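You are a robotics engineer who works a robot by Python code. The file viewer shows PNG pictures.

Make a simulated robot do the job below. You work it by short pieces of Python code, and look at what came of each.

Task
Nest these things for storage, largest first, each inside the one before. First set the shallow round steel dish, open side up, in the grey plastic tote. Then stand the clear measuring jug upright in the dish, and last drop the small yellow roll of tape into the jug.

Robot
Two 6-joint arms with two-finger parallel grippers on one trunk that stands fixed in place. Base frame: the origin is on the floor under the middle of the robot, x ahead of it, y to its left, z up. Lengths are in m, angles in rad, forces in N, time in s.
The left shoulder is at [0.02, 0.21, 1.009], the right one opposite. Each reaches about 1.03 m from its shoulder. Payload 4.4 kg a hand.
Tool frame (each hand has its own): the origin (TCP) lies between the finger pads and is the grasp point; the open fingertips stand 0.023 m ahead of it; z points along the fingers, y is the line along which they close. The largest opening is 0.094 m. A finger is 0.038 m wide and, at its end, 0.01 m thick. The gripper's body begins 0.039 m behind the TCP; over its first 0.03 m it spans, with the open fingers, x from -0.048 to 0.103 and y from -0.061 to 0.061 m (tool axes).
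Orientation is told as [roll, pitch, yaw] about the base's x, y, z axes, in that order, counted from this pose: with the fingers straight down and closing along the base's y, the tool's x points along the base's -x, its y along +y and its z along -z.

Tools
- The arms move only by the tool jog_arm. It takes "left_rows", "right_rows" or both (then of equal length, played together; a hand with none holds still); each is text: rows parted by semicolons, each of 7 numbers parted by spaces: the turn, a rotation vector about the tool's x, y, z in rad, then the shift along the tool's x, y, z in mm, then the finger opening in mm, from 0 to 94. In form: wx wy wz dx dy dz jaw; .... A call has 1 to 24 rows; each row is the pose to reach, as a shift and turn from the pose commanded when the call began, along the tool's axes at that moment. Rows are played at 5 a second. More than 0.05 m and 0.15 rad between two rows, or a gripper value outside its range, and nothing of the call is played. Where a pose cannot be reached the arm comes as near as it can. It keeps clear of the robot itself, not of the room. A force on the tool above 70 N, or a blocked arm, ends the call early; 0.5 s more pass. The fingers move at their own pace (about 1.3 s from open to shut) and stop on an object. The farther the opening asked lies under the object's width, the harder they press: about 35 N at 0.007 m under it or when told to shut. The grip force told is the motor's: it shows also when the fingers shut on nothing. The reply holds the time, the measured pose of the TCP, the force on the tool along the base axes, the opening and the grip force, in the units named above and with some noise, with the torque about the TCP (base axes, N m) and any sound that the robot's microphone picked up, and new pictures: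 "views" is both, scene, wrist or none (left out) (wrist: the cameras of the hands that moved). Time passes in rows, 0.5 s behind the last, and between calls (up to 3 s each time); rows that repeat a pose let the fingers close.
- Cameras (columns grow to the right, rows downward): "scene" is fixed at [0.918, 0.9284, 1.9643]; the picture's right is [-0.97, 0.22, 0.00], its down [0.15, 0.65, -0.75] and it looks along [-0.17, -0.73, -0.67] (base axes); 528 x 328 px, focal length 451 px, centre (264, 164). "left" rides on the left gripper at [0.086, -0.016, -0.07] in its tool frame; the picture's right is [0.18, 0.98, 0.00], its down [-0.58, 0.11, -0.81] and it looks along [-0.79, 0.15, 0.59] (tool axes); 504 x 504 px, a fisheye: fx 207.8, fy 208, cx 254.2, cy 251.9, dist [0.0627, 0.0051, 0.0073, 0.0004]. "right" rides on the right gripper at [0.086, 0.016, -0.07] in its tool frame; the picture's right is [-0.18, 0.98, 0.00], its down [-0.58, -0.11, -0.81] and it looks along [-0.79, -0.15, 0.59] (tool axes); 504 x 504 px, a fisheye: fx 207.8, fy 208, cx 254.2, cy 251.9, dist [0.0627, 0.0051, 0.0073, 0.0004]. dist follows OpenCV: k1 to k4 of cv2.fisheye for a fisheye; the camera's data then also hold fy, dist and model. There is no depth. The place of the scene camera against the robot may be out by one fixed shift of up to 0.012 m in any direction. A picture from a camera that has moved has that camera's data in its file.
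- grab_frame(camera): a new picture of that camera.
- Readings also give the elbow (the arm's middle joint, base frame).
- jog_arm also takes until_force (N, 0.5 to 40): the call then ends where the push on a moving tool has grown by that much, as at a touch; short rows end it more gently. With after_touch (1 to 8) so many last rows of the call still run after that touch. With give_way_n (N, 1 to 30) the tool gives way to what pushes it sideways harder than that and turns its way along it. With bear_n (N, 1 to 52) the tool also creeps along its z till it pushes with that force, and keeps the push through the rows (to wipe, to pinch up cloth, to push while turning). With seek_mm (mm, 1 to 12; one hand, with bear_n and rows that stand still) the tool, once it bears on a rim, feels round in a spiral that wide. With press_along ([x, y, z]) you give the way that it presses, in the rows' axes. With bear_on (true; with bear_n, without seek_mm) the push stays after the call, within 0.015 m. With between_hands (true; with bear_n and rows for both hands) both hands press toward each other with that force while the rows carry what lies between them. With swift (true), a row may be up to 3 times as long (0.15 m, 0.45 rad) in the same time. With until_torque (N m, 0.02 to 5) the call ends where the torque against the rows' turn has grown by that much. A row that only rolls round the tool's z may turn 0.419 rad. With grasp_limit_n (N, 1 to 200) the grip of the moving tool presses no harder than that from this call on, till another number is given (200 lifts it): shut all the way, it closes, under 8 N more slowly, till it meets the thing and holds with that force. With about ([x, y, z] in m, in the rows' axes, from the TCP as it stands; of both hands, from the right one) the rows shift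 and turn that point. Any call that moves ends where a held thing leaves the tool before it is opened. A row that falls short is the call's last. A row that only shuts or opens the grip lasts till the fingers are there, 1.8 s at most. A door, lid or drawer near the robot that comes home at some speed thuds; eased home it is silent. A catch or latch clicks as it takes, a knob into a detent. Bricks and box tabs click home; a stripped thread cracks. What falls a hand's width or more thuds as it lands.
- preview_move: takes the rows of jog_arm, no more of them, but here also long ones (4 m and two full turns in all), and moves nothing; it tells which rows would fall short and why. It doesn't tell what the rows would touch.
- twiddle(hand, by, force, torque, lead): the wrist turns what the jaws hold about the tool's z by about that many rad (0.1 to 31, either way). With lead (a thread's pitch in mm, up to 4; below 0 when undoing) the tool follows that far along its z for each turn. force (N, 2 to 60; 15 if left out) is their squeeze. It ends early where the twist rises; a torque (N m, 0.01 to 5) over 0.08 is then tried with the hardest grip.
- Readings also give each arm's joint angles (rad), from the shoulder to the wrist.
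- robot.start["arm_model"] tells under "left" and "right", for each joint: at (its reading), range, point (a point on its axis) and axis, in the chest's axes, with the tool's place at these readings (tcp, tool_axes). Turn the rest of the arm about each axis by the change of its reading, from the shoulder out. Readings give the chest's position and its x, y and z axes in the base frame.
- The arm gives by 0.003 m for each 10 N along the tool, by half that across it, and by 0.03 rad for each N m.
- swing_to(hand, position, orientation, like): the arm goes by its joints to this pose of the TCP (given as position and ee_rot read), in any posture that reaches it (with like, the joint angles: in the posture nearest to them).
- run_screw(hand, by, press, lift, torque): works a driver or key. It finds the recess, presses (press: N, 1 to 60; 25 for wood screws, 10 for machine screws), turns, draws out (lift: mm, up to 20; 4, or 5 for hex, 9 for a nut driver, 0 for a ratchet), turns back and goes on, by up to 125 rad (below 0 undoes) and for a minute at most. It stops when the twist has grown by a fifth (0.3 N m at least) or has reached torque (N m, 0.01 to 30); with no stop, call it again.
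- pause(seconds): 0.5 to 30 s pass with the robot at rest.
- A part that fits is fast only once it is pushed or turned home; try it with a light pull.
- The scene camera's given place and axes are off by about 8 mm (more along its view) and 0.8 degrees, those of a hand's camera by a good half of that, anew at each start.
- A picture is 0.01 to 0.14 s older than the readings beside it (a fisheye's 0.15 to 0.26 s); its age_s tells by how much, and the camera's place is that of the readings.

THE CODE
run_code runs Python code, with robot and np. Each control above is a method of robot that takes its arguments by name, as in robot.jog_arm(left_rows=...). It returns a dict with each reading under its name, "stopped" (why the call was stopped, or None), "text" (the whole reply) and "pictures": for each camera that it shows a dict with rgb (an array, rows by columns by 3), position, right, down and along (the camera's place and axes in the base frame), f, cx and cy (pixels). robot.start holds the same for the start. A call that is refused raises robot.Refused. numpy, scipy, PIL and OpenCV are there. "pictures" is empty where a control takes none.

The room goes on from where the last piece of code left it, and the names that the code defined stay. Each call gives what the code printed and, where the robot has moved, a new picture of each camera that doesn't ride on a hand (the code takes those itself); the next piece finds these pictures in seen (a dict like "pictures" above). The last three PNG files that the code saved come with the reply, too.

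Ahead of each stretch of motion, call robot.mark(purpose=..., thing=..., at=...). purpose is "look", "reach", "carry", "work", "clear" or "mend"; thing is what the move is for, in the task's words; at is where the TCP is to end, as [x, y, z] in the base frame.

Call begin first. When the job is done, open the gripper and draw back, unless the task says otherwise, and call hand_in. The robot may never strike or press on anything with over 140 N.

Request:
begin()

```text
The code runs in /workdir/runs/start0.
time_s: 0.0
left_position: [0.5082, 0.1493, 1.3658]
left_ee_rot: [-0.001, -0.001, -0.067]
left_force: [-0.9, -0.1, 0.4]
left_ft_torque: [-0.02, -0.04, -0.01]
left_opening: 0.094
left_grasp_force: 0.1
left_joint angles: [-0.581, 0.278, 0.0, 1.344, -0.293, 1.71, 0.499]
left_elbow: [0.1575, 0.2719, 1.4532]
right_position: [0.5281, -0.3243, 1.3312]
right_ee_rot: [-0.001, 0.001, -0.067]
right_force: [-0.4, 0.1, 0.7]
right_ft_torque: [0.0, -0.01, 0.0]
right_opening: 0.0937
right_grasp_force: 0.1
right_joint angles: [-0.255, 0.208, 0.0, 1.377, -0.339, 1.644, 0.311]
right_elbow: [0.1527, -0.3318, 1.4407]
chest position: [0.0009, -0.0007, 1.009]
chest axes: [[1.0, 0.0, 0.0], [0.0, 1.0, 0.0], [0.0, 0.0, 1.0]]
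at 0 s; pictures: scene
```

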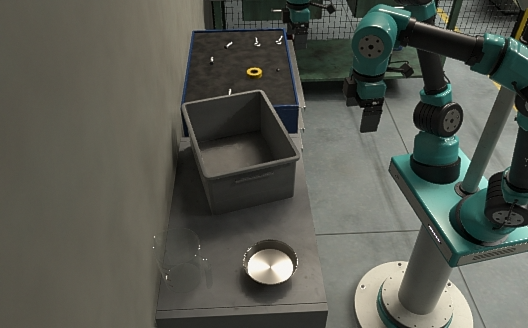

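```python
from PIL import Image
import cv2
print(robot.start.keys())
print(robot.start['arm_model'])
P={}
for c in ['scene','left','right']:
    r=robot.grab_frame(camera=c)
    P[c]=r['pictures'][c]
    print(c,{k:v for k,v in P[c].items() if k!='rgb'})
Image.fromarray(P['scene']['rgb']).resize((1584,984),Image.LANCZOS).save('scene.png')
Image.fromarray(P['left']['rgb']).resize((1008,1008),Image.LANCZOS).save('left.png')
Image.fromarray(P['right']['rgb']).resize((1008,1008),Image.LANCZOS).save('right.png')
```

```text
dict_keys(['stopped', 'text', 'time_s', 'left_position', 'left_ee_rot', 'left_force', 'left_ft_torque', 'left_opening', 'left_grasp_force', 'left_joint angles', 'left_elbow', 'right_position', 'right_ee_rot', 'right_force', 'right_ft_torque', 'right_opening', 'right_grasp_force', 'right_joint angles', 'right_elbow', 'chest position', 'chest axes', 'pictures', 'arm_model'])
{'left': {'at': [-0.58119, 0.27663, 0.0, 1.3446, -0.29409, 1.71095, 0.49986], 'range': [[-2.25147, 2.25147], [-1.46608, 2.05949], [0.0, 0.0], [0.03491, 2.56563], [-2.86234, 2.86234], [-2.00713, 2.00713], [-3.00197, 3.00197]], 'point': [[0.02, 0.1484, -0.1677], [0.02, 0.2096, 0.0], [0.052, 0.2361, 0.134], [0.1597, 0.2738, 0.4435], [0.2604, 0.2237, 0.499], [0.5087, 0.1491, 0.5345], [0.5087, 0.1491, 0.4645]], 'axis': [[0.0, 0.3429, 0.9394], [0.549, 0.7852, -0.2866], [0.0, 0.0, 0.0], [0.549, 0.7852, -0.2866], [-0.8348, 0.5324, -0.1406], [0.5377, 0.8432, 0.0004], [-0.0009, 0.0002, 1.0]], 'slides': [False, False, False, False, False, False, False], 'tcp': [0.5088, 0.1491, 0.3575], 'tool_axes': [[-0.9977, 0.0678, -0.0009], [0.0678, 0.9977, -0.0001], [0.0009, -0.0002, -1.0]]}, 'right': {'at': [-0.25534, 0.20769, 0.0, 1.37741, -0.33912, 1.64393, 0.31137], 'range': [[-2.25147, 2.25147], [-1.46608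, 2.05949], [0.0, 0.0], [0.03491, 2.56563], [-2.86234, 2.86234], [-2.00713, 2.00713], [-3.00197, 3.00197]], 'point': [[0.02, -0.1484, -0.1677], [0.02, -0.2096, 0.0], [0.048, -0.2498, 0.1314], [0.1521, -0.3312, 0.4337], [0.2674, -0.3164, 0.4809], [0.5282, -0.3239, 0.4993], [0.5282, -0.3239, 0.4293]], 'axis': [[0.0, 0.3429, -0.9394], [-0.2526, 0.9089, 0.3318], [0.0, 0.0, 0.0], [-0.2526, 0.9089, 0.3318], [0.9675, 0.2422, 0.0731], [-0.2428, 0.9701, 0.0], [-0.0001, 0.0, -1.0]], 'slides': [False, False, False, False, False, False, False], 'tcp': [0.5282, -0.3239, 0.3223], 'tool_axes': [[-0.9978, 0.0661, 0.0001], [0.0661, 0.9978, 0.0], [-0.0001, 0.0, -1.0]]}}
scene {'position': array([0.918 , 0.9284, 1.9643]), 'right': array([-0.9749,  0.2226,  0.    ]), 'down': array([ 0.1483,  0.6496, -0.7456]), 'along': array([-0.166 , -0.7269, -0.6663]), 'f': 450.6, 'cx': 264.0, 'cy': 164.0, 'age_s': 0.095}
left {'position': array([0.4215, 0.139 , 1.4344]), 'right': array([-1.172e-01,  9.931e-01, -7.000e-04]), 'down': array([0.5855, 0.0697, 0.8076]), 'along': array([ 0.8022,  0.0942, -0.5896]), 'f': 207.8, 'cx': 254.2, 'cy': 251.9, 'fy': 208.0, 'dist': array([0.0627, 0.0051, 0.0073, 0.0004]), 'model': 'fisheye', 'age_s': 0.179}
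right {'position': array([ 0.4417, -0.3024,  1.4015]), 'right': array([ 0.2481,  0.9688, -0.0013]), 'down': array([ 0.5727, -0.1456,  0.8068]), 'along': array([ 0.7813, -0.2009, -0.591 ]), 'f': 207.8, 'cx': 254.2, 'cy': 251.9, 'fy': 208.0, 'dist': array([0.0627, 0.0051, 0.0073, 0.0004]), 'model': 'fisheye', 'age_s': 0.204}
at 0 s; pictures: scene.png, left.png, right.png
```

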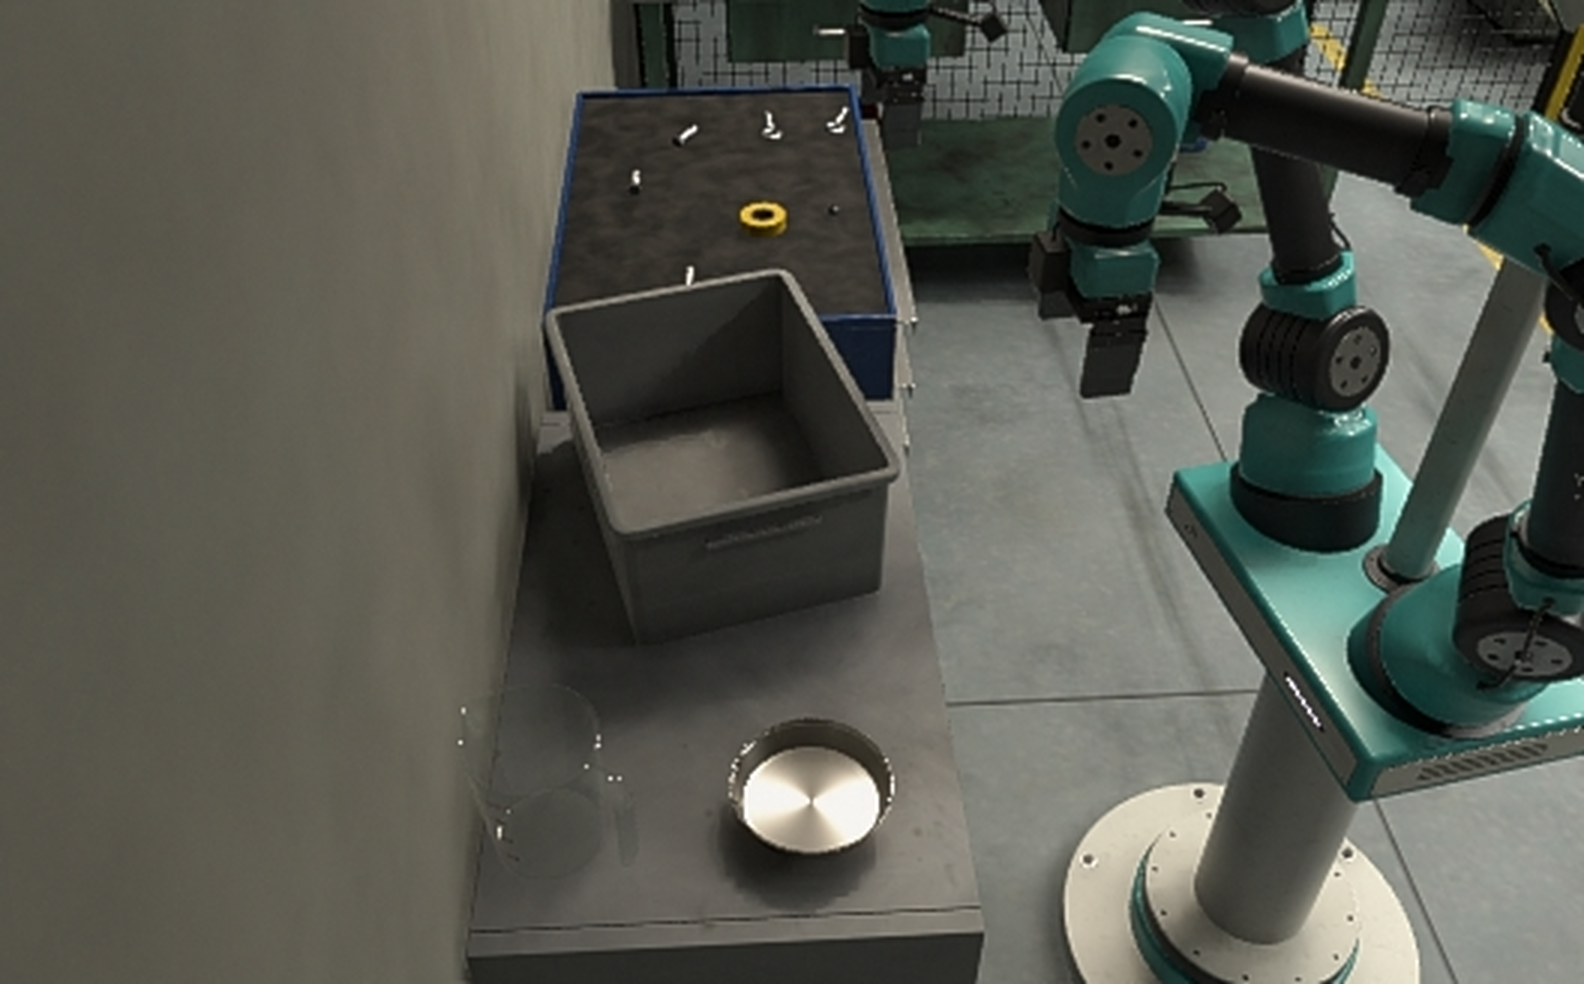

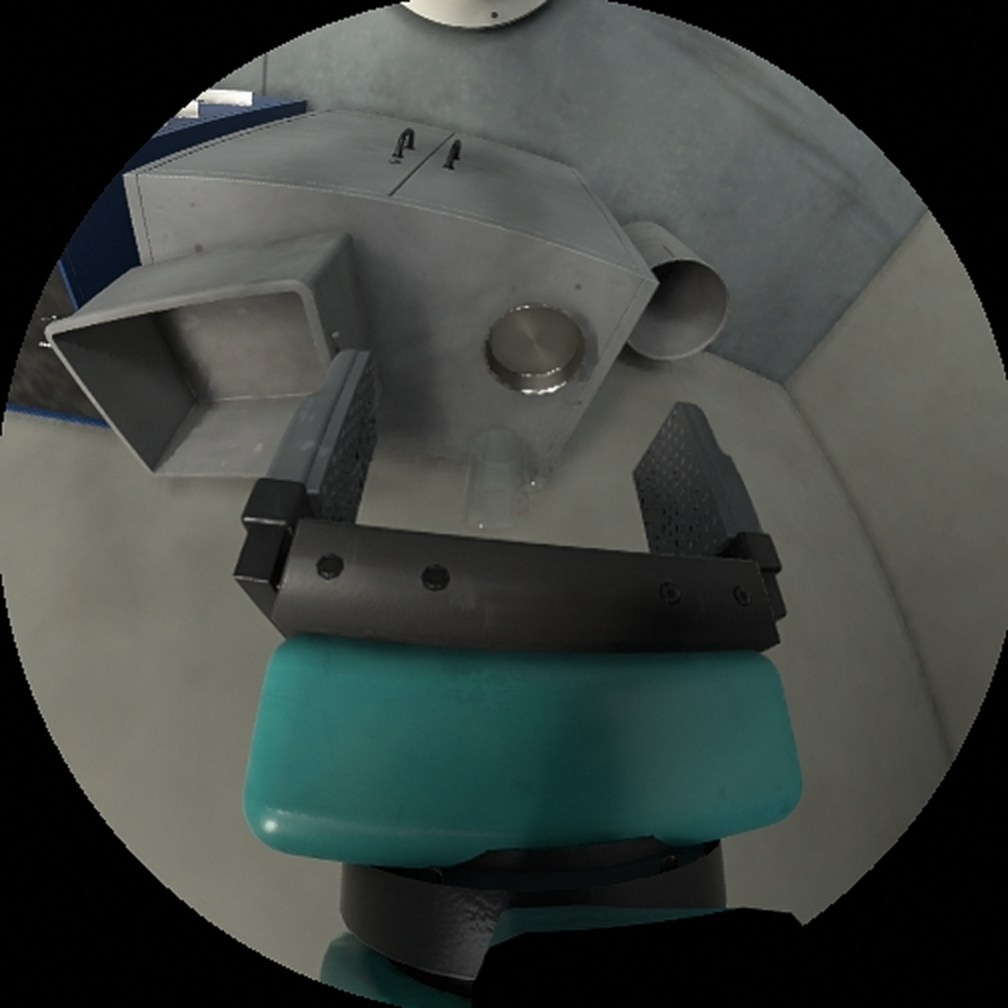

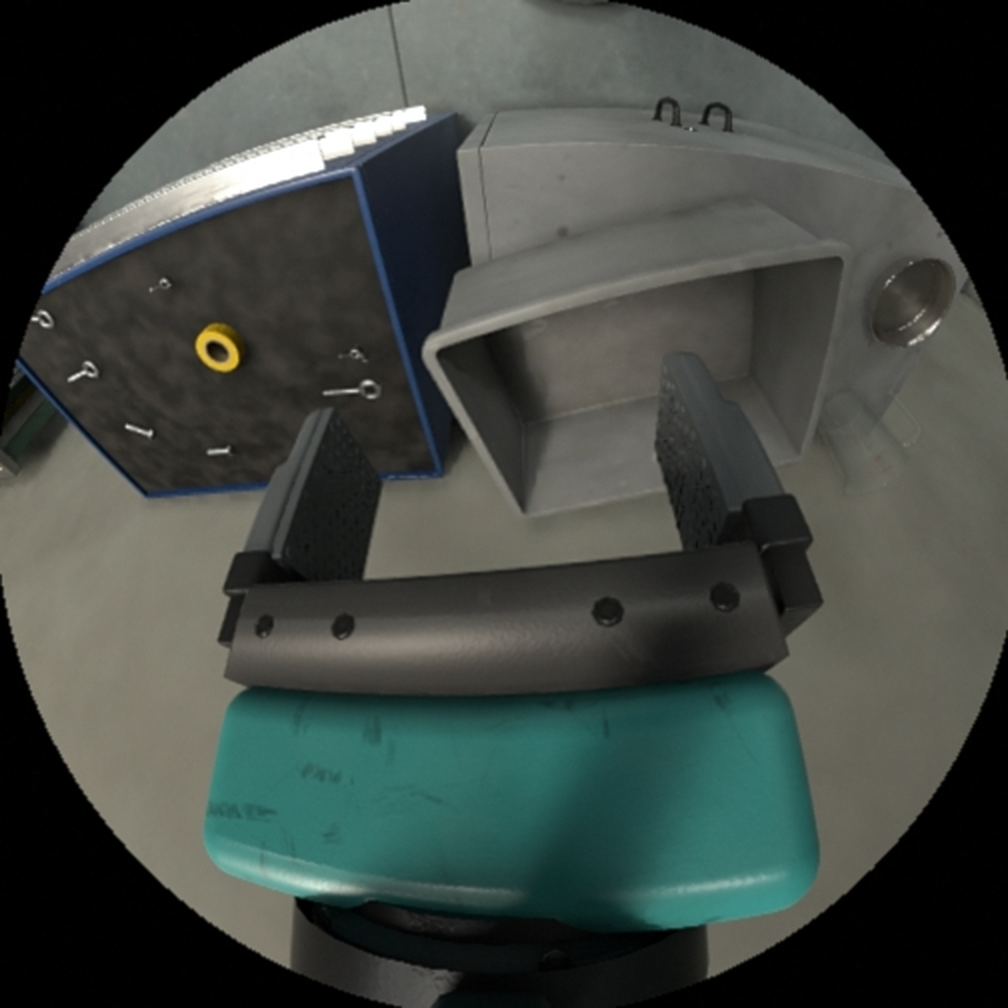

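```python
from scipy.spatial.transform import Rotation as Rot
def ray(p,u,v):
    if p.get('model')=='fisheye':
        K=np.array([[p['f'],0,p['cx']],[0,p['fy'],p['cy']],[0,0,1.]])
        x=(u-p['cx'])/p['f'];y=(v-p['cy'])/p['fy'];td=np.hypot(x,y);t=td
        k=p['dist']
        for _ in range(30):
            t=td/(1+k[0]*t**2+k[1]*t**4+k[2]*t**6+k[3]*t**8)
        s=np.sin(t)/max(td,1e-9)
        d=np.array([x*s,y*s,np.cos(t)])
    else:
        d=np.array([(u-p['cx'])/p['f'],(v-p['cy'])/p['f'],1.])
    w=d[0]*np.array(p['right'])+d[1]*np.array(p['down'])+d[2]*np.array(p['along'])
    return np.array(p['position']),w/np.linalg.norm(w)
def proj(p,X):
    X=np.atleast_2d(X)-np.array(p['position'])
    x=X@np.array(p['right']);y=X@np.array(p['down']);z=X@np.array(p['along'])
    if p.get('model')=='fisheye':
        r=np.hypot(x,y);t=np.arctan2(r,z);k=p['dist']
        td=t*(1+k[0]*t**2+k[1]*t**4+k[2]*t**6+k[3]*t**8)
        return np.c_[p['cx']+p['f']*td*x/np.maximum(r,1e-9),p['cy']+p['fy']*td*y/np.maximum(r,1e-9)]
    return np.c_[p['cx']+p['f']*x/z,p['cy']+p['f']*y/z]
def onz(p,u,v,z):
    o,d=ray(p,u,v);return o+d*(z-o[2])/d[2]
def tri(obs):
    A=np.zeros((3,3));b=np.zeros(3);rs=[]
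    for p,u,v in obs:
        o,d=ray(p,u,v);M=np.eye(3)-np.outer(d,d);A+=M;b+=M@o;rs.append((o,M))
    X=np.linalg.solve(A,b)
    return X.round(4),[round(float(np.linalg.norm(M@(X-o))),4) for o,M in rs]
def avg(cam,n=8):
    ims=[];
    for i in range(n):
        p=robot.grab_frame(camera=cam)['pictures'][cam];ims.append(p['rgb'].astype(np.float32))
    p=dict(p);p['f32']=np.mean(ims,0);p['rgb']=p['f32'].round().astype(np.uint8);return p
def crop(p,box,s,name,stretch=False,pts=None,grid=True):
    a=p.get('f32',p['rgb']).astype(np.float32)[box[1]:box[3],box[0]:box[2]]
    if stretch:
        lo,hi=np.percentile(a,[1,stretch if stretch>1 else 99]);a=(a-lo)/(hi-lo)*255
    a=cv2.resize(a,None,fx=s,fy=s,interpolation=cv2.INTER_CUBIC).clip(0,255).astype(np.uint8).copy()
    if grid:
        st=10 if s>=6 else 20
        for u in range((box[0]//st+1)*st,box[2],st):
            x=int((u-box[0]+.5)*s);cv2.line(a,(x,0),(x,8),(255,255,0),1);cv2.putText(a,str(u),(x-12,20),0,.4,(255,255,0),1)
        for v in range((box[1]//st+1)*st,box[3],st):
            y=int((v-box[1]+.5)*s);cv2.line(a,(0,y),(8,y),(255,255,0),1);cv2.putText(a,str(v),(10,y+4),0,.4,(255,255,0),1)
    if pts is not None:
        for q in proj(p,pts):
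            cv2.circle(a,(int((q[0]-box[0]+.5)*s),int((q[1]-box[1]+.5)*s)),1,(255,0,0),-1)
    Image.fromarray(a).save(name)
S0=avg('scene',12);L0=avg('left',12);R0=avg('right',12)
print(robot.grab_frame(camera='scene')['text'])
crop(S0,(140,210,310,310),8,'a.png',stretch=92)
crop(L0,(215,135,335,275),8,'b.png',stretch=True)
crop(R0,(390,115,500,260),8,'c.png',stretch=True)
```

```text
taken
at 0 s; pictures: a.png, b.png, c.png
```

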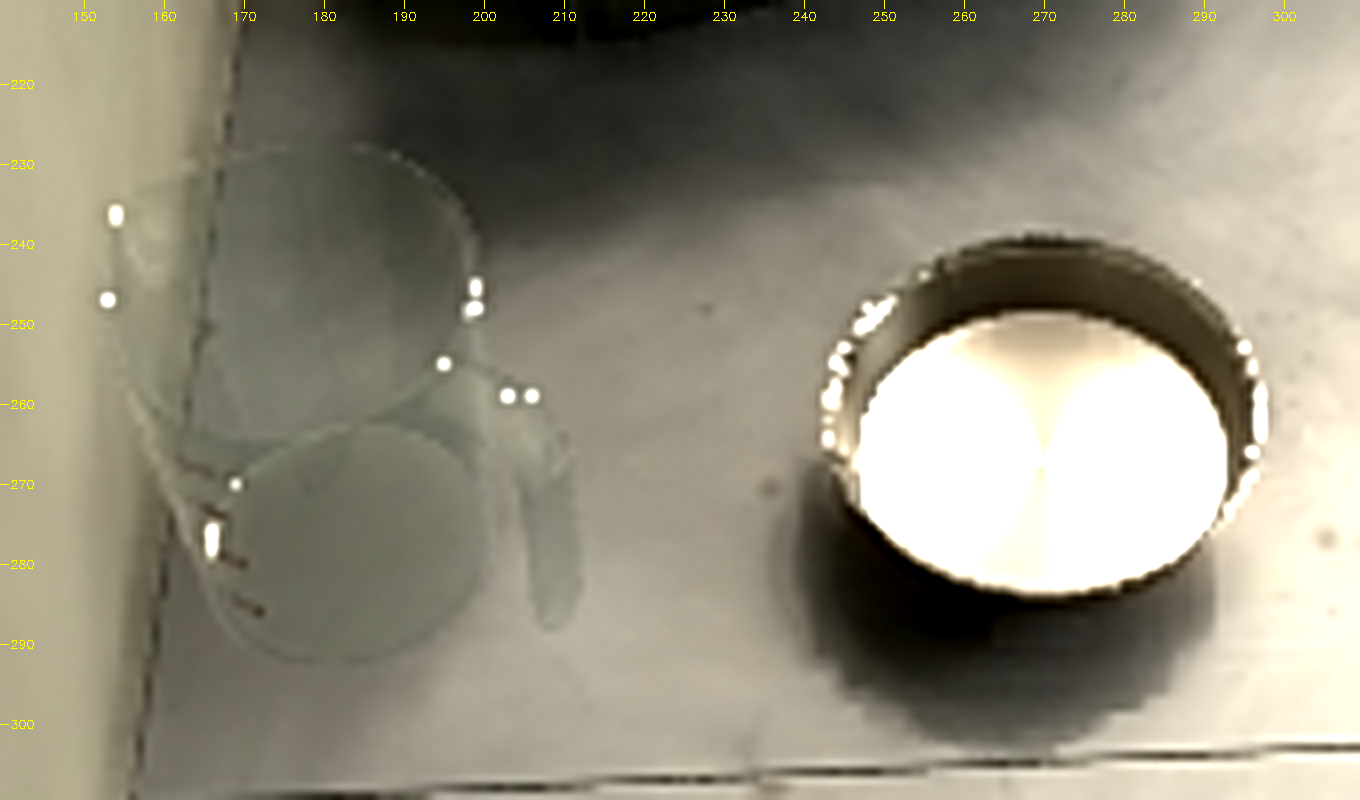

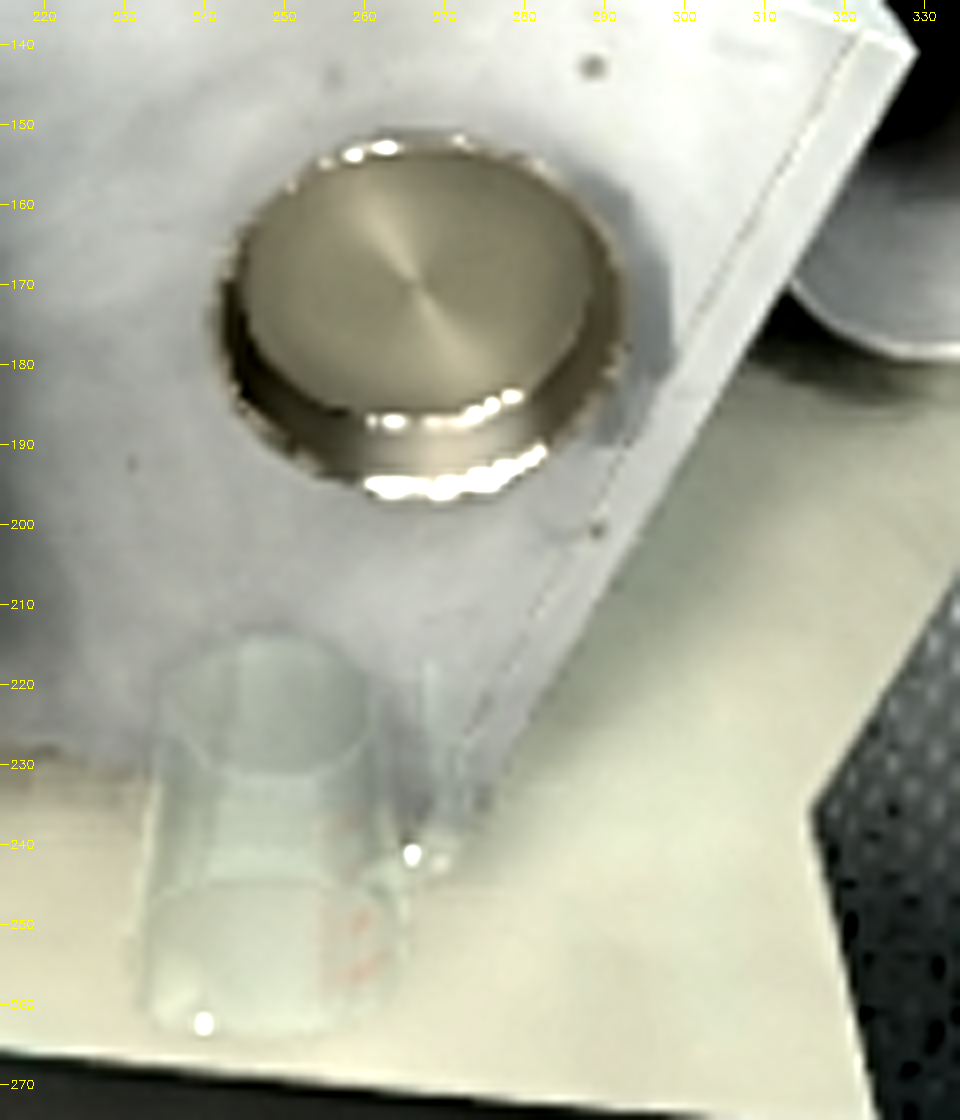

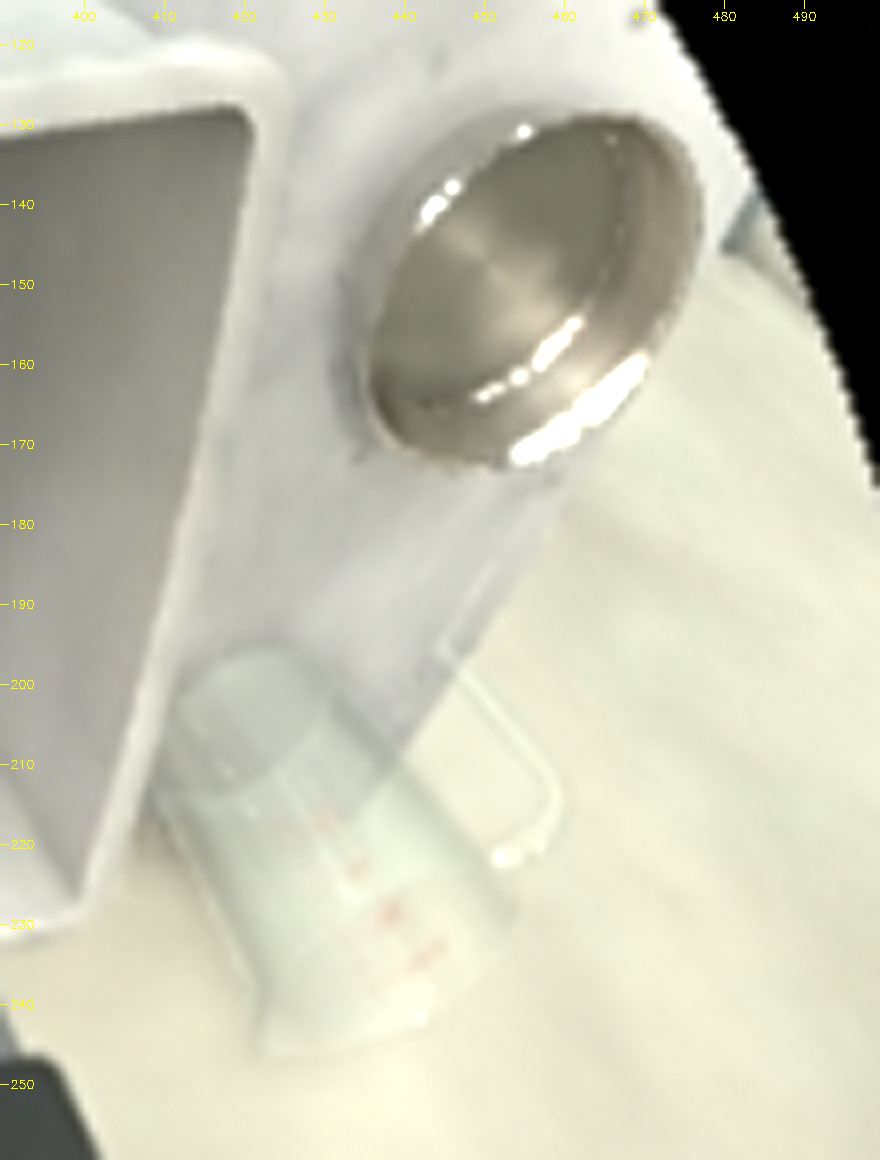

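```python
print('dish floor',tri([(S0,269.8,267),(L0,266.3,170),(R0,450.8,147.8)]))
print('spot',tri([(S0,305.3,276.7),(L0,288.4,142.8),(R0,469.3,117)]))
print('jug base',tri([(S0,183.5,277.5),(L0,247.7,222),(R0,420.5,204.5)]))
print('tape',tri([(S0,254,71),(R0,109,175)]))
crop(S0,(170,20,320,225),6,'a.png',stretch=True)
crop(L0,(10,75,200,250),6,'b.png',stretch=True)
crop(R0,(200,60,440,270),5,'c.png',stretch=True)
```

```text
dish floor (array([0.7355, 0.208 , 0.9136]), [0.0021, 0.0024, 0.0009])
spot (array([0.6463, 0.2533, 0.9024]), [0.0019, 0.0034, 0.0027])
jug base (array([0.9711, 0.1799, 0.9007]), [0.004, 0.0034, 0.0029])
tape (array([ 0.5829, -0.7226,  0.985 ]), [0.0023, 0.0023])
at 0 s; pictures: a.png, b.png, c.png
```

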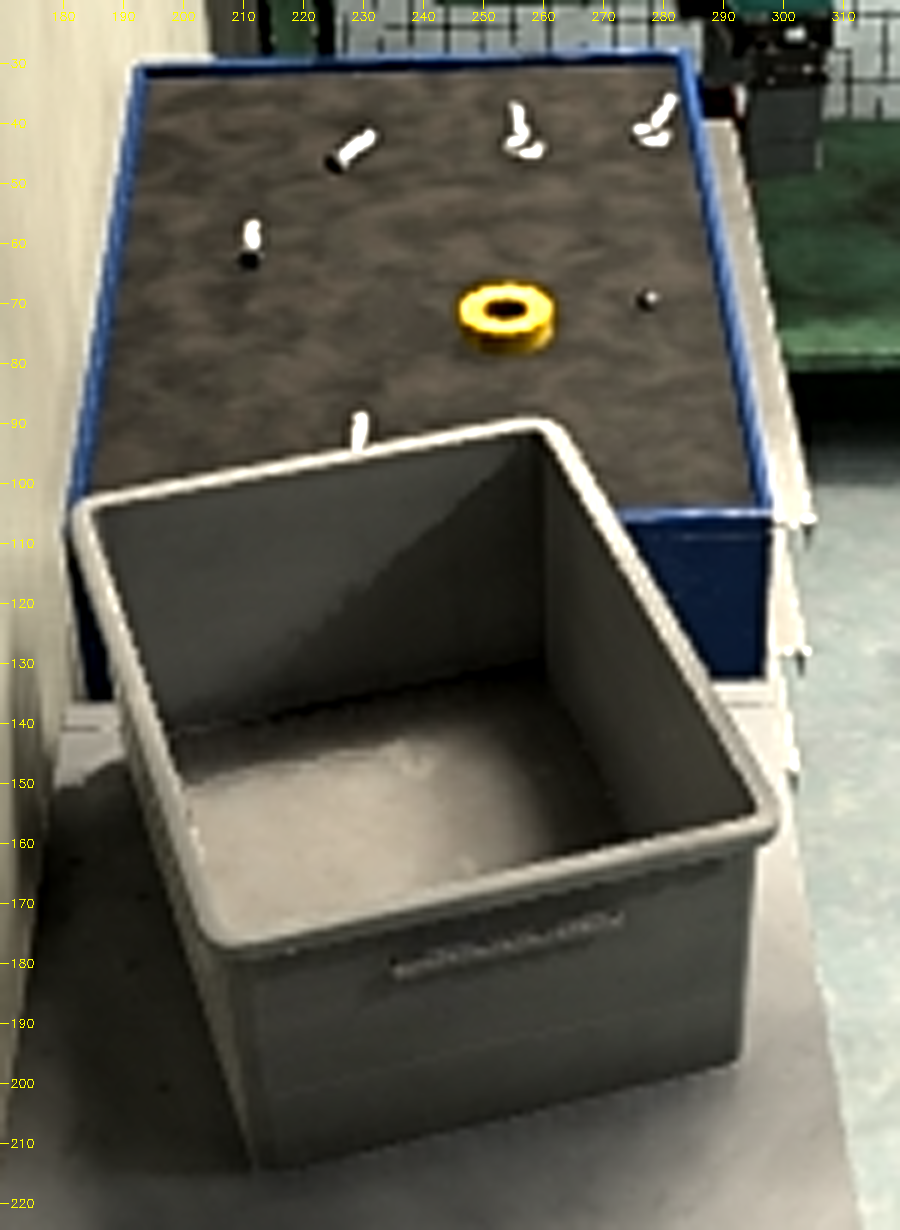

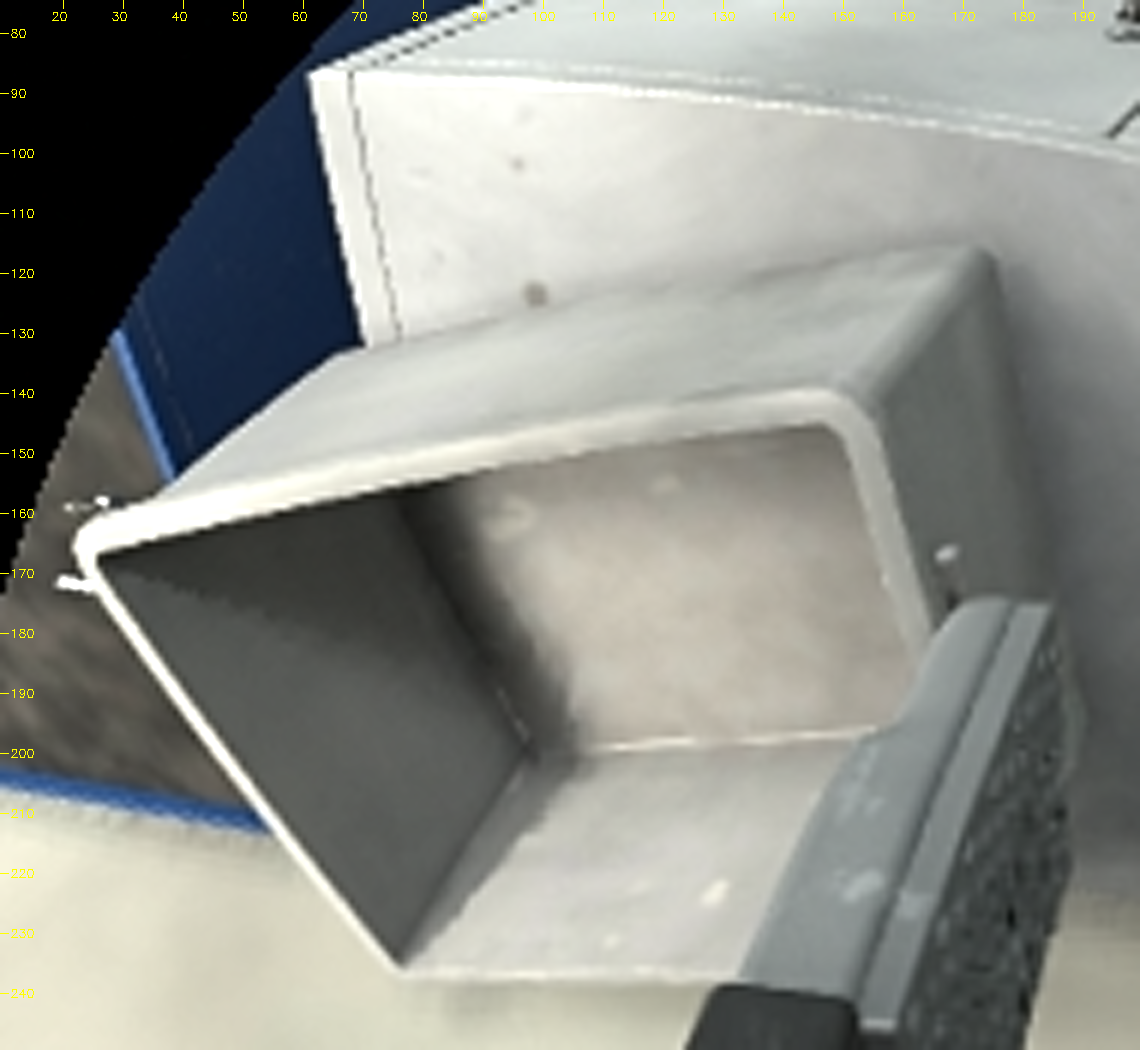

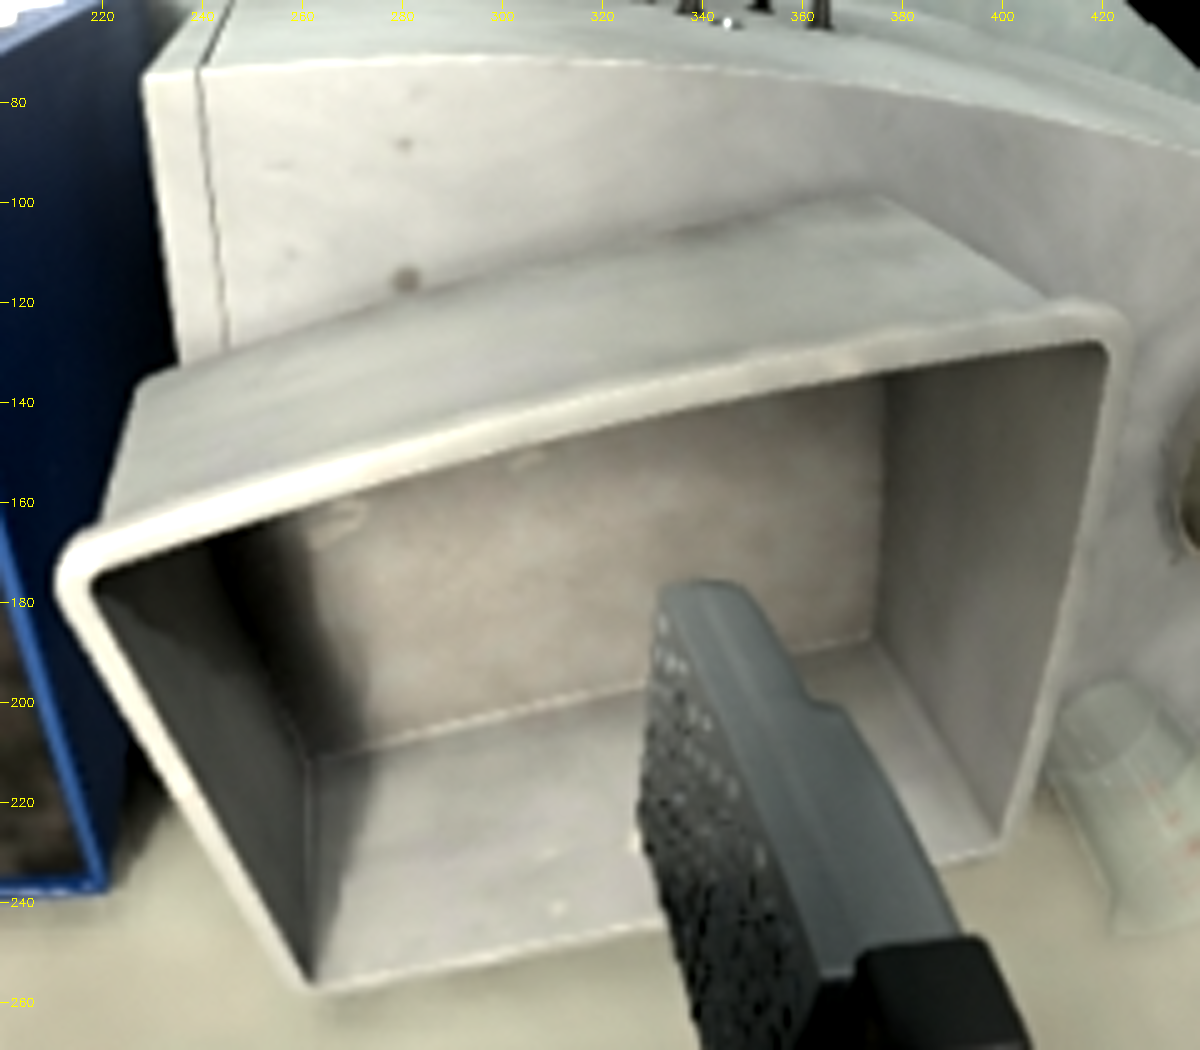

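```python
A=tri([(S0,259.5,91.5),(L0,25.5,167),(R0,217.5,176)]);print('A robot,-y',A)
B=tri([(S0,184.5,105),(L0,76.3,235),(R0,262,256)]);print('B wall,-y',B)
C=tri([(S0,206.5,175.5),(R0,399,228.5)]);print('C wall,+y',C)
D=tri([(S0,295,154.5),(L0,148.5,145),(R0,420.5,128)]);print('D robot,+y',D)
print('floor B',tri([(L0,98.3,200.5),(R0,261.5,212)]))
print('floor ring',tri([(L0,95,160),(R0,266.5,164),(S0,238.5,146.5)]))
print('spot',tri([(L0,98.7,123.5),(R0,280.7,115.3)]),tri([(L0,95.7,101.7),(R0,280.3,88.3)]))
print('corner',tri([(L0,61,86.5),(R0,228,74.5)]))
print('corner2',tri([(L0,329,141),(S0,327.3,310.3)]))
print('bottom D',tri([(L0,174,116),(R0,374,98),(S0,293,196)]))
for z in [.9]:
    print(onz(R0,374,187.5,z),onz(S0,260,130,z),onz(S0,212,214,z))
    print('wall',onz(S0,169,218,z),onz(S0,156.5,309,z))
from scipy.optimize import least_squares
def fitc(obs,x0,zfix=None):
    def f(x):
        z=x[2] if zfix is None else zfix
        return [np.linalg.norm(onz(p,u,v,z)[:2]-x[:2])-x[3] for p,pts in obs for u,v in pts]
    r=least_squares(f,x0);return r.x.round(4),np.abs(r.fun).max().round(4)
dS=[(269,238.7),(242.3,262),(297.8,261),(270,284.7),(247,248),(290,245),(293,274),(247,274)]
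dL=[(240.5,174),(293,172),(267,150.5),(268,197),(246,188),(286,188),(250,158),(284,156)]
dR=[(435.3,161),(477.3,141),(464,128.5),(452,173.3),(470,160),(443,140)]
print('dish rim',fitc([(S0,dS),(L0,dL),(R0,dR)],[.73,.2,.95,.075]))
jS=[(181,227.6),(198.7,243),(195,255),(173,264.7),(153,248),(189,229),(157,259),(186,261.5)]
jL=[(232,254),(264.7,253),(249,243.7),(248,264)]
jR=[(454,229),(442,242),(440,224),(424,236)]
print('jug rim',fitc([(S0,jS),(L0,jL),(R0,jR)],[.97,.18,1.04,.06]))
bS=[(185,262.5),(200.7,276),(181,292.6),(165.5,279)]
bL=[(234.5,222),(261,221),(248,213.3),(248,231.3)]
print('jug base',fitc([(S0,bS),(L0,bL)],[.97,.18,.9,.05]))
print('handle bottom',tri([(S0,208.5,287.5),(L0,268.3,217.5),(R0,445,195.5)]))
print('handle knee',tri([(S0,207,265),(L0,271,240),(R0,458.5,215)]))
print('spout',tri([(S0,154,234),(L0,234,261),(R0,422,246)]))
```

```text
A robot,-y (array([ 0.6282, -0.4185,  1.0745]), [0.0062, 0.0077, 0.002])
B wall,-y (array([ 0.8971, -0.3974,  1.0728]), [0.0048, 0.0061, 0.0017])
C wall,+y (array([ 0.8671, -0.0244,  1.0776]), [0.0029, 0.0029])
D robot,+y (array([ 0.5962, -0.0473,  1.0787]), [0.0081, 0.0077, 0.003])
floor B (array([ 0.8991, -0.3957,  0.8965]), [0.0011, 0.0011])
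floor ring (array([ 0.726 , -0.3392,  0.9002]), [0.0088, 0.0036, 0.0061])
spot (array([ 0.6116, -0.2813,  0.8832]), [0.0009, 0.0009]) (array([ 0.548 , -0.2702,  0.8835]), [0.0013, 0.0013])
corner (array([ 0.4907, -0.3737,  0.8795]), [0.002, 0.002])
corner2 (array([0.6205, 0.3631, 0.9045]), [0.0003, 0.0003])
bottom D (array([ 0.5964, -0.0516,  0.8983]), [0.0083, 0.005, 0.0057])
[ 0.86752636 -0.02596906  0.9       ] [ 0.62396626 -0.42873875  0.9       ] [ 0.86537133 -0.03852968  0.9       ]
wall [ 0.99871899 -0.0518573   0.9       ] [1.05224243 0.25783843 0.9       ]
dish rim (array([0.7351, 0.2068, 0.9417, 0.0747]), np.float64(0.0067))
jug rim (array([0.9745, 0.1793, 1.042 , 0.0583]), np.float64(0.0102))
jug base (array([0.9735, 0.1774, 0.899 , 0.0485]), np.float64(0.0035))
handle bottom (array([0.9094, 0.2451, 0.9304]), [0.0025, 0.0026, 0.0023])
handle knee (array([0.9083, 0.2445, 1.0257]), [0.0022, 0.0041, 0.0033])
spout (array([1.0259, 0.135 , 1.0417]), [0.0077, 0.0068, 0.001])
at 0 s; pictures: none, as the robot has not moved
```

```python
AM=robot.start['arm_model'];CH=np.array([0,0,1.009])
def fk(h,q,pts=False):
    m=AM[h];R=np.eye(3);t=np.zeros(3);PP=[]
    for i in range(7):
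        a=np.array(m['axis'][i]);p=np.array(m['point'][i]);PP.append(R@p+t+CH)
        if np.linalg.norm(a)<.5: continue
        Ri=Rot.from_rotvec(a/np.linalg.norm(a)*(q[i]-m['at'][i])).as_matrix()
        t=t+R@(p-Ri@p);R=R@Ri
    X=R@np.array(m['tcp'])+t+CH;RR=R@np.array(m['tool_axes'])
    return (X,RR,np.array(PP)) if pts else (X,RR)
R_DOWN=np.diag([-1.,1,-1])
def e2R(e): return Rot.from_euler('xyz',e).as_matrix()@R_DOWN
def R2e(R): return Rot.from_matrix(R@R_DOWN).as_euler('xyz')
def ik(h,X,R,q0):
    idx=[0,1,3,4,5,6];rg=np.array(AM[h]['range'])[idx]
    def full(x): q=np.zeros(7);q[idx]=x;return q
    def f(x):
        a,b=fk(h,full(x));return np.r_[a-X,0.3*Rot.from_matrix(b@R.T).as_rotvec()]
    r=least_squares(f,np.clip(np.array(q0)[idx],rg[:,0]+1e-4,rg[:,1]-1e-4),bounds=(rg[:,0],rg[:,1]))
    return full(r.x).round(3),round(float(np.linalg.norm(r.fun)),4)
qL=robot.start['left_joint angles'];qR=robot.start['right_joint angles']
for e in [0.035,.1,.2,.3,.4,.5,.6,.8]:
    q=list(qL);q[3]=e;X,R,PP=fk('left',q,True);print(e,np.linalg.norm(PP[5]-PP[1]).round(4))
XL=np.array(robot.start['left_position']);RL=e2R(robot.start['left_ee_rot'])
pts=[XL+RL@np.array([x,0,z]) for x in np.arange(-.1,.121,.02) for z in np.arange(-.24,.03,.02)]
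crop(S0,(330,0,440,145),8,'a.png',stretch=True,pts=np.array(pts))
def ontool(u,v,y=0):
    o,d=ray(S0,u,v);o=RL.T@(o-XL);d=RL.T@d;return (o+d*(y-o[1])/d[1]).round(3)
for uv in [(343,85),(346,105),(413,72),(407,63),(407,79),(353,45),(395,45),(385,85),(358,85),(360,131),(377,131)]: print(uv,ontool(*uv),ontool(*uv,y=-.016))
```

```text
0.035 0.8428
0.1 0.8453
0.2 0.8474
0.3 0.8474
0.4 0.8454
0.5 0.8413
0.6 0.8351
0.8 0.8166
(343, 85) [-0.056  0.    -0.076] [-0.05  -0.016 -0.065]
(346, 105) [-0.042  0.    -0.022] [-0.036 -0.016 -0.011]
(413, 72) [ 0.1    0.    -0.093] [ 0.109 -0.016 -0.083]
(407, 63) [ 0.081  0.    -0.117] [ 0.09  -0.016 -0.107]
(407, 79) [ 0.09   0.    -0.077] [ 0.099 -0.016 -0.066]
(353, 45) [-0.046 -0.    -0.169] [-0.04  -0.016 -0.16 ]
(395, 45) [ 0.045  0.    -0.162] [ 0.053 -0.016 -0.153]
(385, 85) [ 0.041  0.    -0.066] [ 0.049 -0.016 -0.056]
(358, 85) [-0.021  0.    -0.072] [-0.015 -0.016 -0.062]
(360, 131) [0.002 0.    0.057] [ 0.009 -0.016  0.07 ]
(377, 131) [0.045 0.    0.062] [ 0.053 -0.016  0.075]
at 0 s; pictures: a.png
```

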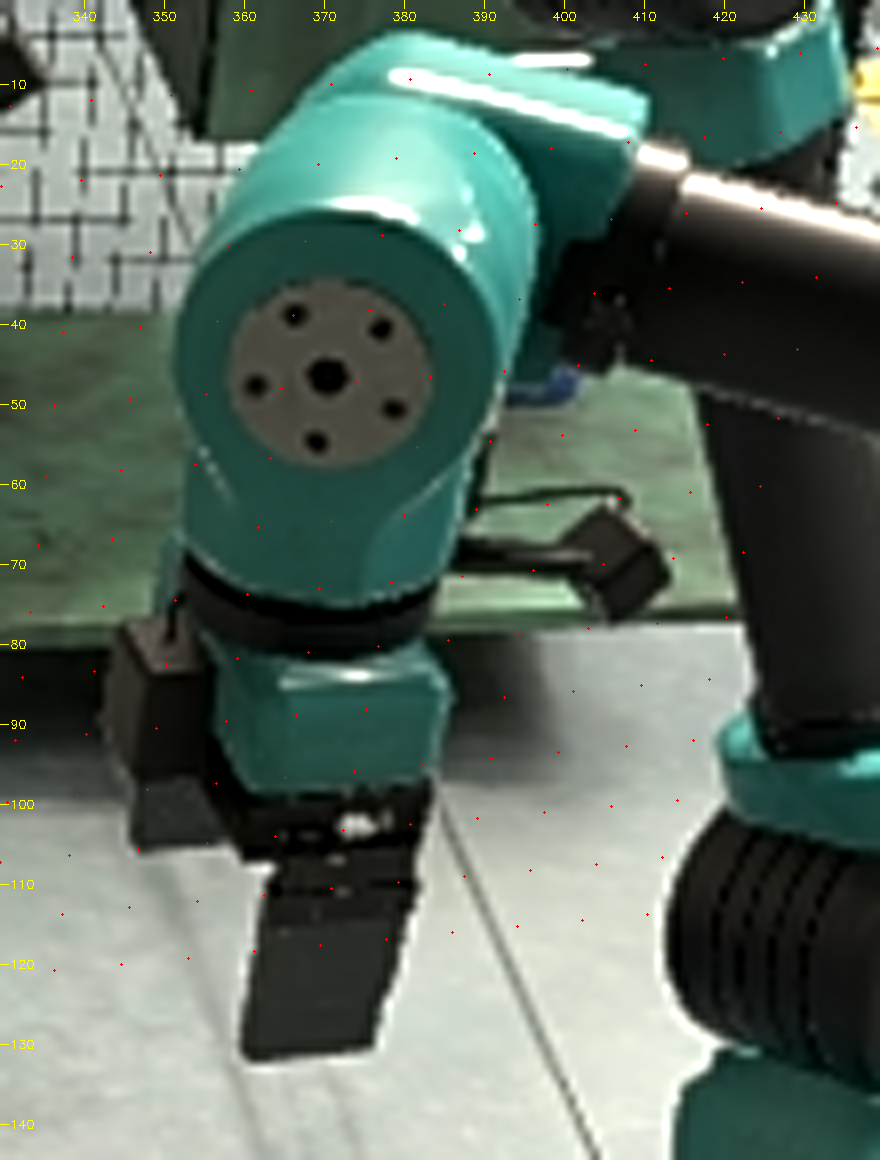

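```python
TC=np.array([0.747,-0.222]);TY=0.084;THX,THY=0.135,0.186;TZ=1.077
def tote_d(P):
    c,s=np.cos(TY),np.sin(TY);d=P[:,:2]-TC;x=np.abs(d@[c,s]);y=np.abs(d@[-s,c])
    a=np.c_[x-THX-.006,y-THY-.006];sd=np.linalg.norm(np.maximum(a,0),axis=1)+np.minimum(a.max(1),0)
    h=np.abs(sd)-.006;v=P[:,2]-TZ
    return np.hypot(np.maximum(h,0),np.maximum(v,0))
def box(x0,x1,y0,y1,z0,z1,n=9):
    return np.array(np.meshgrid(np.linspace(x0,x1,n),np.linspace(y0,y1,n),np.linspace(z0,z1,n))).reshape(3,-1).T
def clear(h,q):
    X,R,PP=fk(h,q,True);s=-1 if h=='left' else 1;o={}
    W=lambda p:X+p@R.T
    o['body']=tote_d(W(box(-.05,.04,-.061,.061,-.1,-.039,13))).min()
    o['cam']=tote_d(W(np.linspace([.091,.016*s,-.077],[.03,.016*s,-.105],8))).min()-.02
    o['wrist']=tote_d(W(np.linspace([0,0,-.1],[0,0,-.177],8))).min()-.047
    a6=PP[5]-PP[4];
    # forearm axis
    m=AM[h];p5=np.array(m['point'][4]);a5=np.array(m['axis'][4]);p6=np.array(m['point'][5]);L=abs((p6-p5)@a5)
    q2=np.array(q,float);q2[4]+=np.pi;E=(fk(h,q2,True)[2][5]+PP[5])/2
    u=(PP[5]-E)/np.linalg.norm(PP[5]-E)
    o['j6']=tote_d(np.linspace(E-.02*u,PP[5]+.03*u,12)).min()-.047
    o['fore']=tote_d(np.linspace(E,PP[4],30)).min()-.035
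    return {k:round(float(v),3) for k,v in o.items()}
def Rgrip(az,tilt):  # rim pinch: tool y radial at azimuth az, leaning outward
    return Rot.from_euler('z',az-np.pi/2).as_matrix()@Rot.from_euler('x',-tilt).as_matrix()@R_DOWN
def Rhand(az,tilt): # handle pinch: comes from azimuth az, camera beneath
    return Rot.from_euler('z',az-np.pi).as_matrix()@Rot.from_euler('y',-tilt).as_matrix()@R_DOWN
rad=np.radians
def pol(c,az,r,z): return np.array([c[0]+r*np.cos(az),c[1]+r*np.sin(az),z])
for az in [90,110,130]:
    q,e=ik('left',pol([.735,.207],rad(az),.072,.93),Rgrip(rad(az),.2),qL);print('dish pick',az,q,e,clear('left',q))
for c in [(.747,-.222),(.75,-.25),(.755,-.275)]:
  for az in [85,95,110]:
    q,e=ik('left',pol(c,rad(az),.072,.93),Rgrip(rad(az),.2),qL);print('dish',c,az,q,e,clear('left',q))
for t in [25,30,35,40,45,55]:
    q,e=ik('left',np.array([.912,.241,1.02]),Rhand(rad(134.5),rad(t)),qL);print('jug pick',t,q,e)
for c in [(.747,-.222),(.75,-.25),(.755,-.275)]:
  for az in [95,110,125]:
   for t in [35,45]:
    q,e=ik('left',pol(c,rad(az),.088,1.025),Rhand(rad(az),rad(t)),qL);print('jug',c,az,t,q,e,clear('left',q))
```

```text
dish pick 90 [-0.005  0.838  0.     1.312 -0.179  0.998  0.103] 0.0 {'body': 0.246, 'cam': 0.29, 'wrist': 0.275, 'j6': 0.207, 'fore': 0.237}
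dish pick 110 [-0.014  0.763  0.     1.483 -0.22   0.84   0.493] 0.0 {'body': 0.239, 'cam': 0.256, 'wrist': 0.272, 'j6': 0.203, 'fore': 0.234}
dish pick 130 [-0.039  0.706  0.     1.637 -0.315  0.699  0.946] 0.0 {'body': 0.224, 'cam': 0.217, 'wrist': 0.258, 'j6': 0.189, 'fore': 0.219}
dish (0.747, -0.222) 85 [-0.517  1.25   0.     0.815 -0.134  1.168  0.49 ] 0.0 {'body': 0.03, 'cam': 0.037, 'wrist': 0.037, 'j6': 0.014, 'fore': 0.043}
dish (0.747, -0.222) 95 [-0.528  1.194  0.     0.948 -0.16   1.064  0.695] 0.0 {'body': 0.034, 'cam': 0.024, 'wrist': 0.036, 'j6': 0.013, 'fore': 0.04}
dish (0.747, -0.222) 110 [-0.551  1.137  0.     1.099 -0.217  0.943  1.019] 0.0 {'body': 0.026, 'cam': 0.009, 'wrist': 0.039, 'j6': 0.01, 'fore': 0.026}
dish (0.75, -0.25) 85 [-0.543  1.32   0.     0.681 -0.128  1.235  0.506] 0.0 {'body': 0.058, 'cam': 0.038, 'wrist': 0.065, 'j6': 0.042, 'fore': 0.035}
dish (0.75, -0.25) 95 [-0.554  1.253  0.     0.839 -0.154  1.118  0.711] 0.0 {'body': 0.062, 'cam': 0.025, 'wrist': 0.063, 'j6': 0.039, 'fore': 0.035}
dish (0.75, -0.25) 110 [-0.578  1.188  0.     1.006 -0.209  0.988  1.034] 0.0 {'body': 0.055, 'cam': 0.009, 'wrist': 0.062, 'j6': 0.01, 'fore': 0.024}
dish (0.755, -0.275) 85 [-0.564  1.423  0.     0.467 -0.122  1.347  0.512] 0.0 {'body': 0.056, 'cam': 0.041, 'wrist': 0.067, 'j6': 0.05, 'fore': 0.021}
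dish (0.755, -0.275) 95 [-0.576  1.324  0.     0.697 -0.148  1.19   0.719] 0.0 {'body': 0.082, 'cam': 0.027, 'wrist': 0.085, 'j6': 0.041, 'fore': 0.03}
dish (0.755, -0.275) 110 [-0.599  1.247  0.     0.893 -0.201  1.045  1.041] 0.0 {'body': 0.06, 'cam': 0.012, 'wrist': 0.065, 'j6': 0.011, 'fore': 0.023}
jug pick 25 [-0.061  1.26   0.     0.207 -0.048  1.352 -0.784] 0.0133
jug pick 30 [-0.047  1.262  0.     0.193  0.022  1.317 -0.813] 0.0054
jug pick 35 [-0.032  1.194  0.     0.338  0.099  1.191 -0.855] 0.0
jug pick 40 [-0.017  1.126  0.     0.489  0.187  1.056 -0.917] 0.0
jug pick 45 [-1.000e-03  1.088e+00  0.000e+00  5.720e-01  2.860e-01  9.660e-01
 -9.920e-01] 0.0
jug pick 55 [ 0.034  1.046  0.     0.668  0.52   0.847 -1.182] 0.0
jug (0.747, -0.222) 95 35 [-0.469  1.017  0.     1.013  0.255  0.962 -1.155] 0.0 {'body': 0.011, 'cam': -0.02, 'wrist': 0.004, 'j6': 0.031, 'fore': 0.104}
jug (0.747, -0.222) 95 45 [-0.428  1.001  0.     1.041  0.471  0.906 -1.325] 0.0 {'body': 0.0, 'cam': -0.02, 'wrist': -0.014, 'j6': 0.017, 'fore': 0.088}
jug (0.747, -0.222) 110 35 [-0.513  0.925  0.     1.246  0.16   0.689 -0.854] 0.0 {'body': 0.003, 'cam': -0.02, 'wrist': 0.007, 'j6': 0.033, 'fore': 0.099}
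jug (0.747, -0.222) 110 45 [-0.477  0.905  0.     1.279  0.427  0.587 -1.105] 0.0 {'body': 0.0, 'cam': -0.02, 'wrist': -0.01, 'j6': 0.014, 'fore': 0.087}
jug (0.747, -0.222) 125 35 [-0.572  0.87   0.     1.439 -0.096  0.461 -0.371] 0.0 {'body': 0.0, 'cam': -0.005, 'wrist': 0.02, 'j6': 0.039, 'fore': 0.072}
jug (0.747, -0.222) 125 45 [-0.551  0.849  0.     1.483  0.163  0.284 -0.633] 0.0 {'body': 0.0, 'cam': -0.005, 'wrist': 0.002, 'j6': 0.014, 'fore': 0.067}
jug (0.75, -0.25) 95 35 [-0.497  1.062  0.     0.942  0.246  0.981 -1.117] 0.0 {'body': 0.036, 'cam': -0.013, 'wrist': 0.026, 'j6': 0.03, 'fore': 0.113}
jug (0.75, -0.25) 95 45 [-0.458  1.042  0.     0.98   0.459  0.912 -1.283] 0.0 {'body': 0.027, 'cam': -0.013, 'wrist': 0.005, 'j6': 0.006, 'fore': 0.095}
jug (0.75, -0.25) 110 35 [-0.543  0.966  0.     1.186  0.144  0.703 -0.812] 0.0 {'body': 0.028, 'cam': -0.001, 'wrist': 0.031, 'j6': 0.034, 'fore': 0.097}
jug (0.75, -0.25) 110 45 [-0.508  0.943  0.     1.228  0.401  0.588 -1.053] 0.0 {'body': 0.017, 'cam': -0.002, 'wrist': 0.01, 'j6': 0.007, 'fore': 0.094}
jug (0.75, -0.25) 125 35 [-0.601  0.91   0.     1.382 -0.115  0.479 -0.328] 0.0 {'body': 0.0, 'cam': -0.002, 'wrist': 0.022, 'j6': 0.045, 'fore': 0.071}
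jug (0.75, -0.25) 125 45 [-0.582  0.886  0.     1.439  0.105  0.287 -0.549] 0.0 {'body': 0.0, 'cam': -0.002, 'wrist': 0.011, 'j6': 0.015, 'fore': 0.064}
jug (0.755, -0.275) 95 35 [-0.521  1.113  0.     0.854  0.236  1.012 -1.081] 0.0 {'body': 0.062, 'cam': 0.013, 'wrist': 0.047, 'j6': 0.036, 'fore': 0.117}
jug (0.755, -0.275) 95 45 [-0.483  1.088  0.     0.905  0.444  0.929 -1.241] 0.0 {'body': 0.052, 'cam': 0.013, 'wrist': 0.023, 'j6': 0.006, 'fore': 0.103}
jug (0.755, -0.275) 110 35 [-0.566  1.01   0.     1.116  0.13   0.727 -0.776] 0.0 {'body': 0.034, 'cam': 0.024, 'wrist': 0.052, 'j6': 0.04, 'fore': 0.096}
jug (0.755, -0.275) 110 45 [-0.534  0.983  0.     1.167  0.375  0.599 -1.003] 0.0 {'body': 0.031, 'cam': 0.024, 'wrist': 0.028, 'j6': 0.009, 'fore': 0.093}
jug (0.755, -0.275) 125 35 [-0.624  0.953  0.     1.315 -0.127  0.506 -0.298] 0.0 {'body': 0.0, 'cam': 0.001, 'wrist': 0.025, 'j6': 0.053, 'fore': 0.069}
jug (0.755, -0.275) 125 45 [-0.607  0.925  0.     1.385  0.058  0.3   -0.483] 0.0 {'body': 0.0, 'cam': 0.001, 'wrist': 0.014, 'j6': 0.025, 'fore': 0.061}
at 0 s; pictures: none, as the robot has not moved
```

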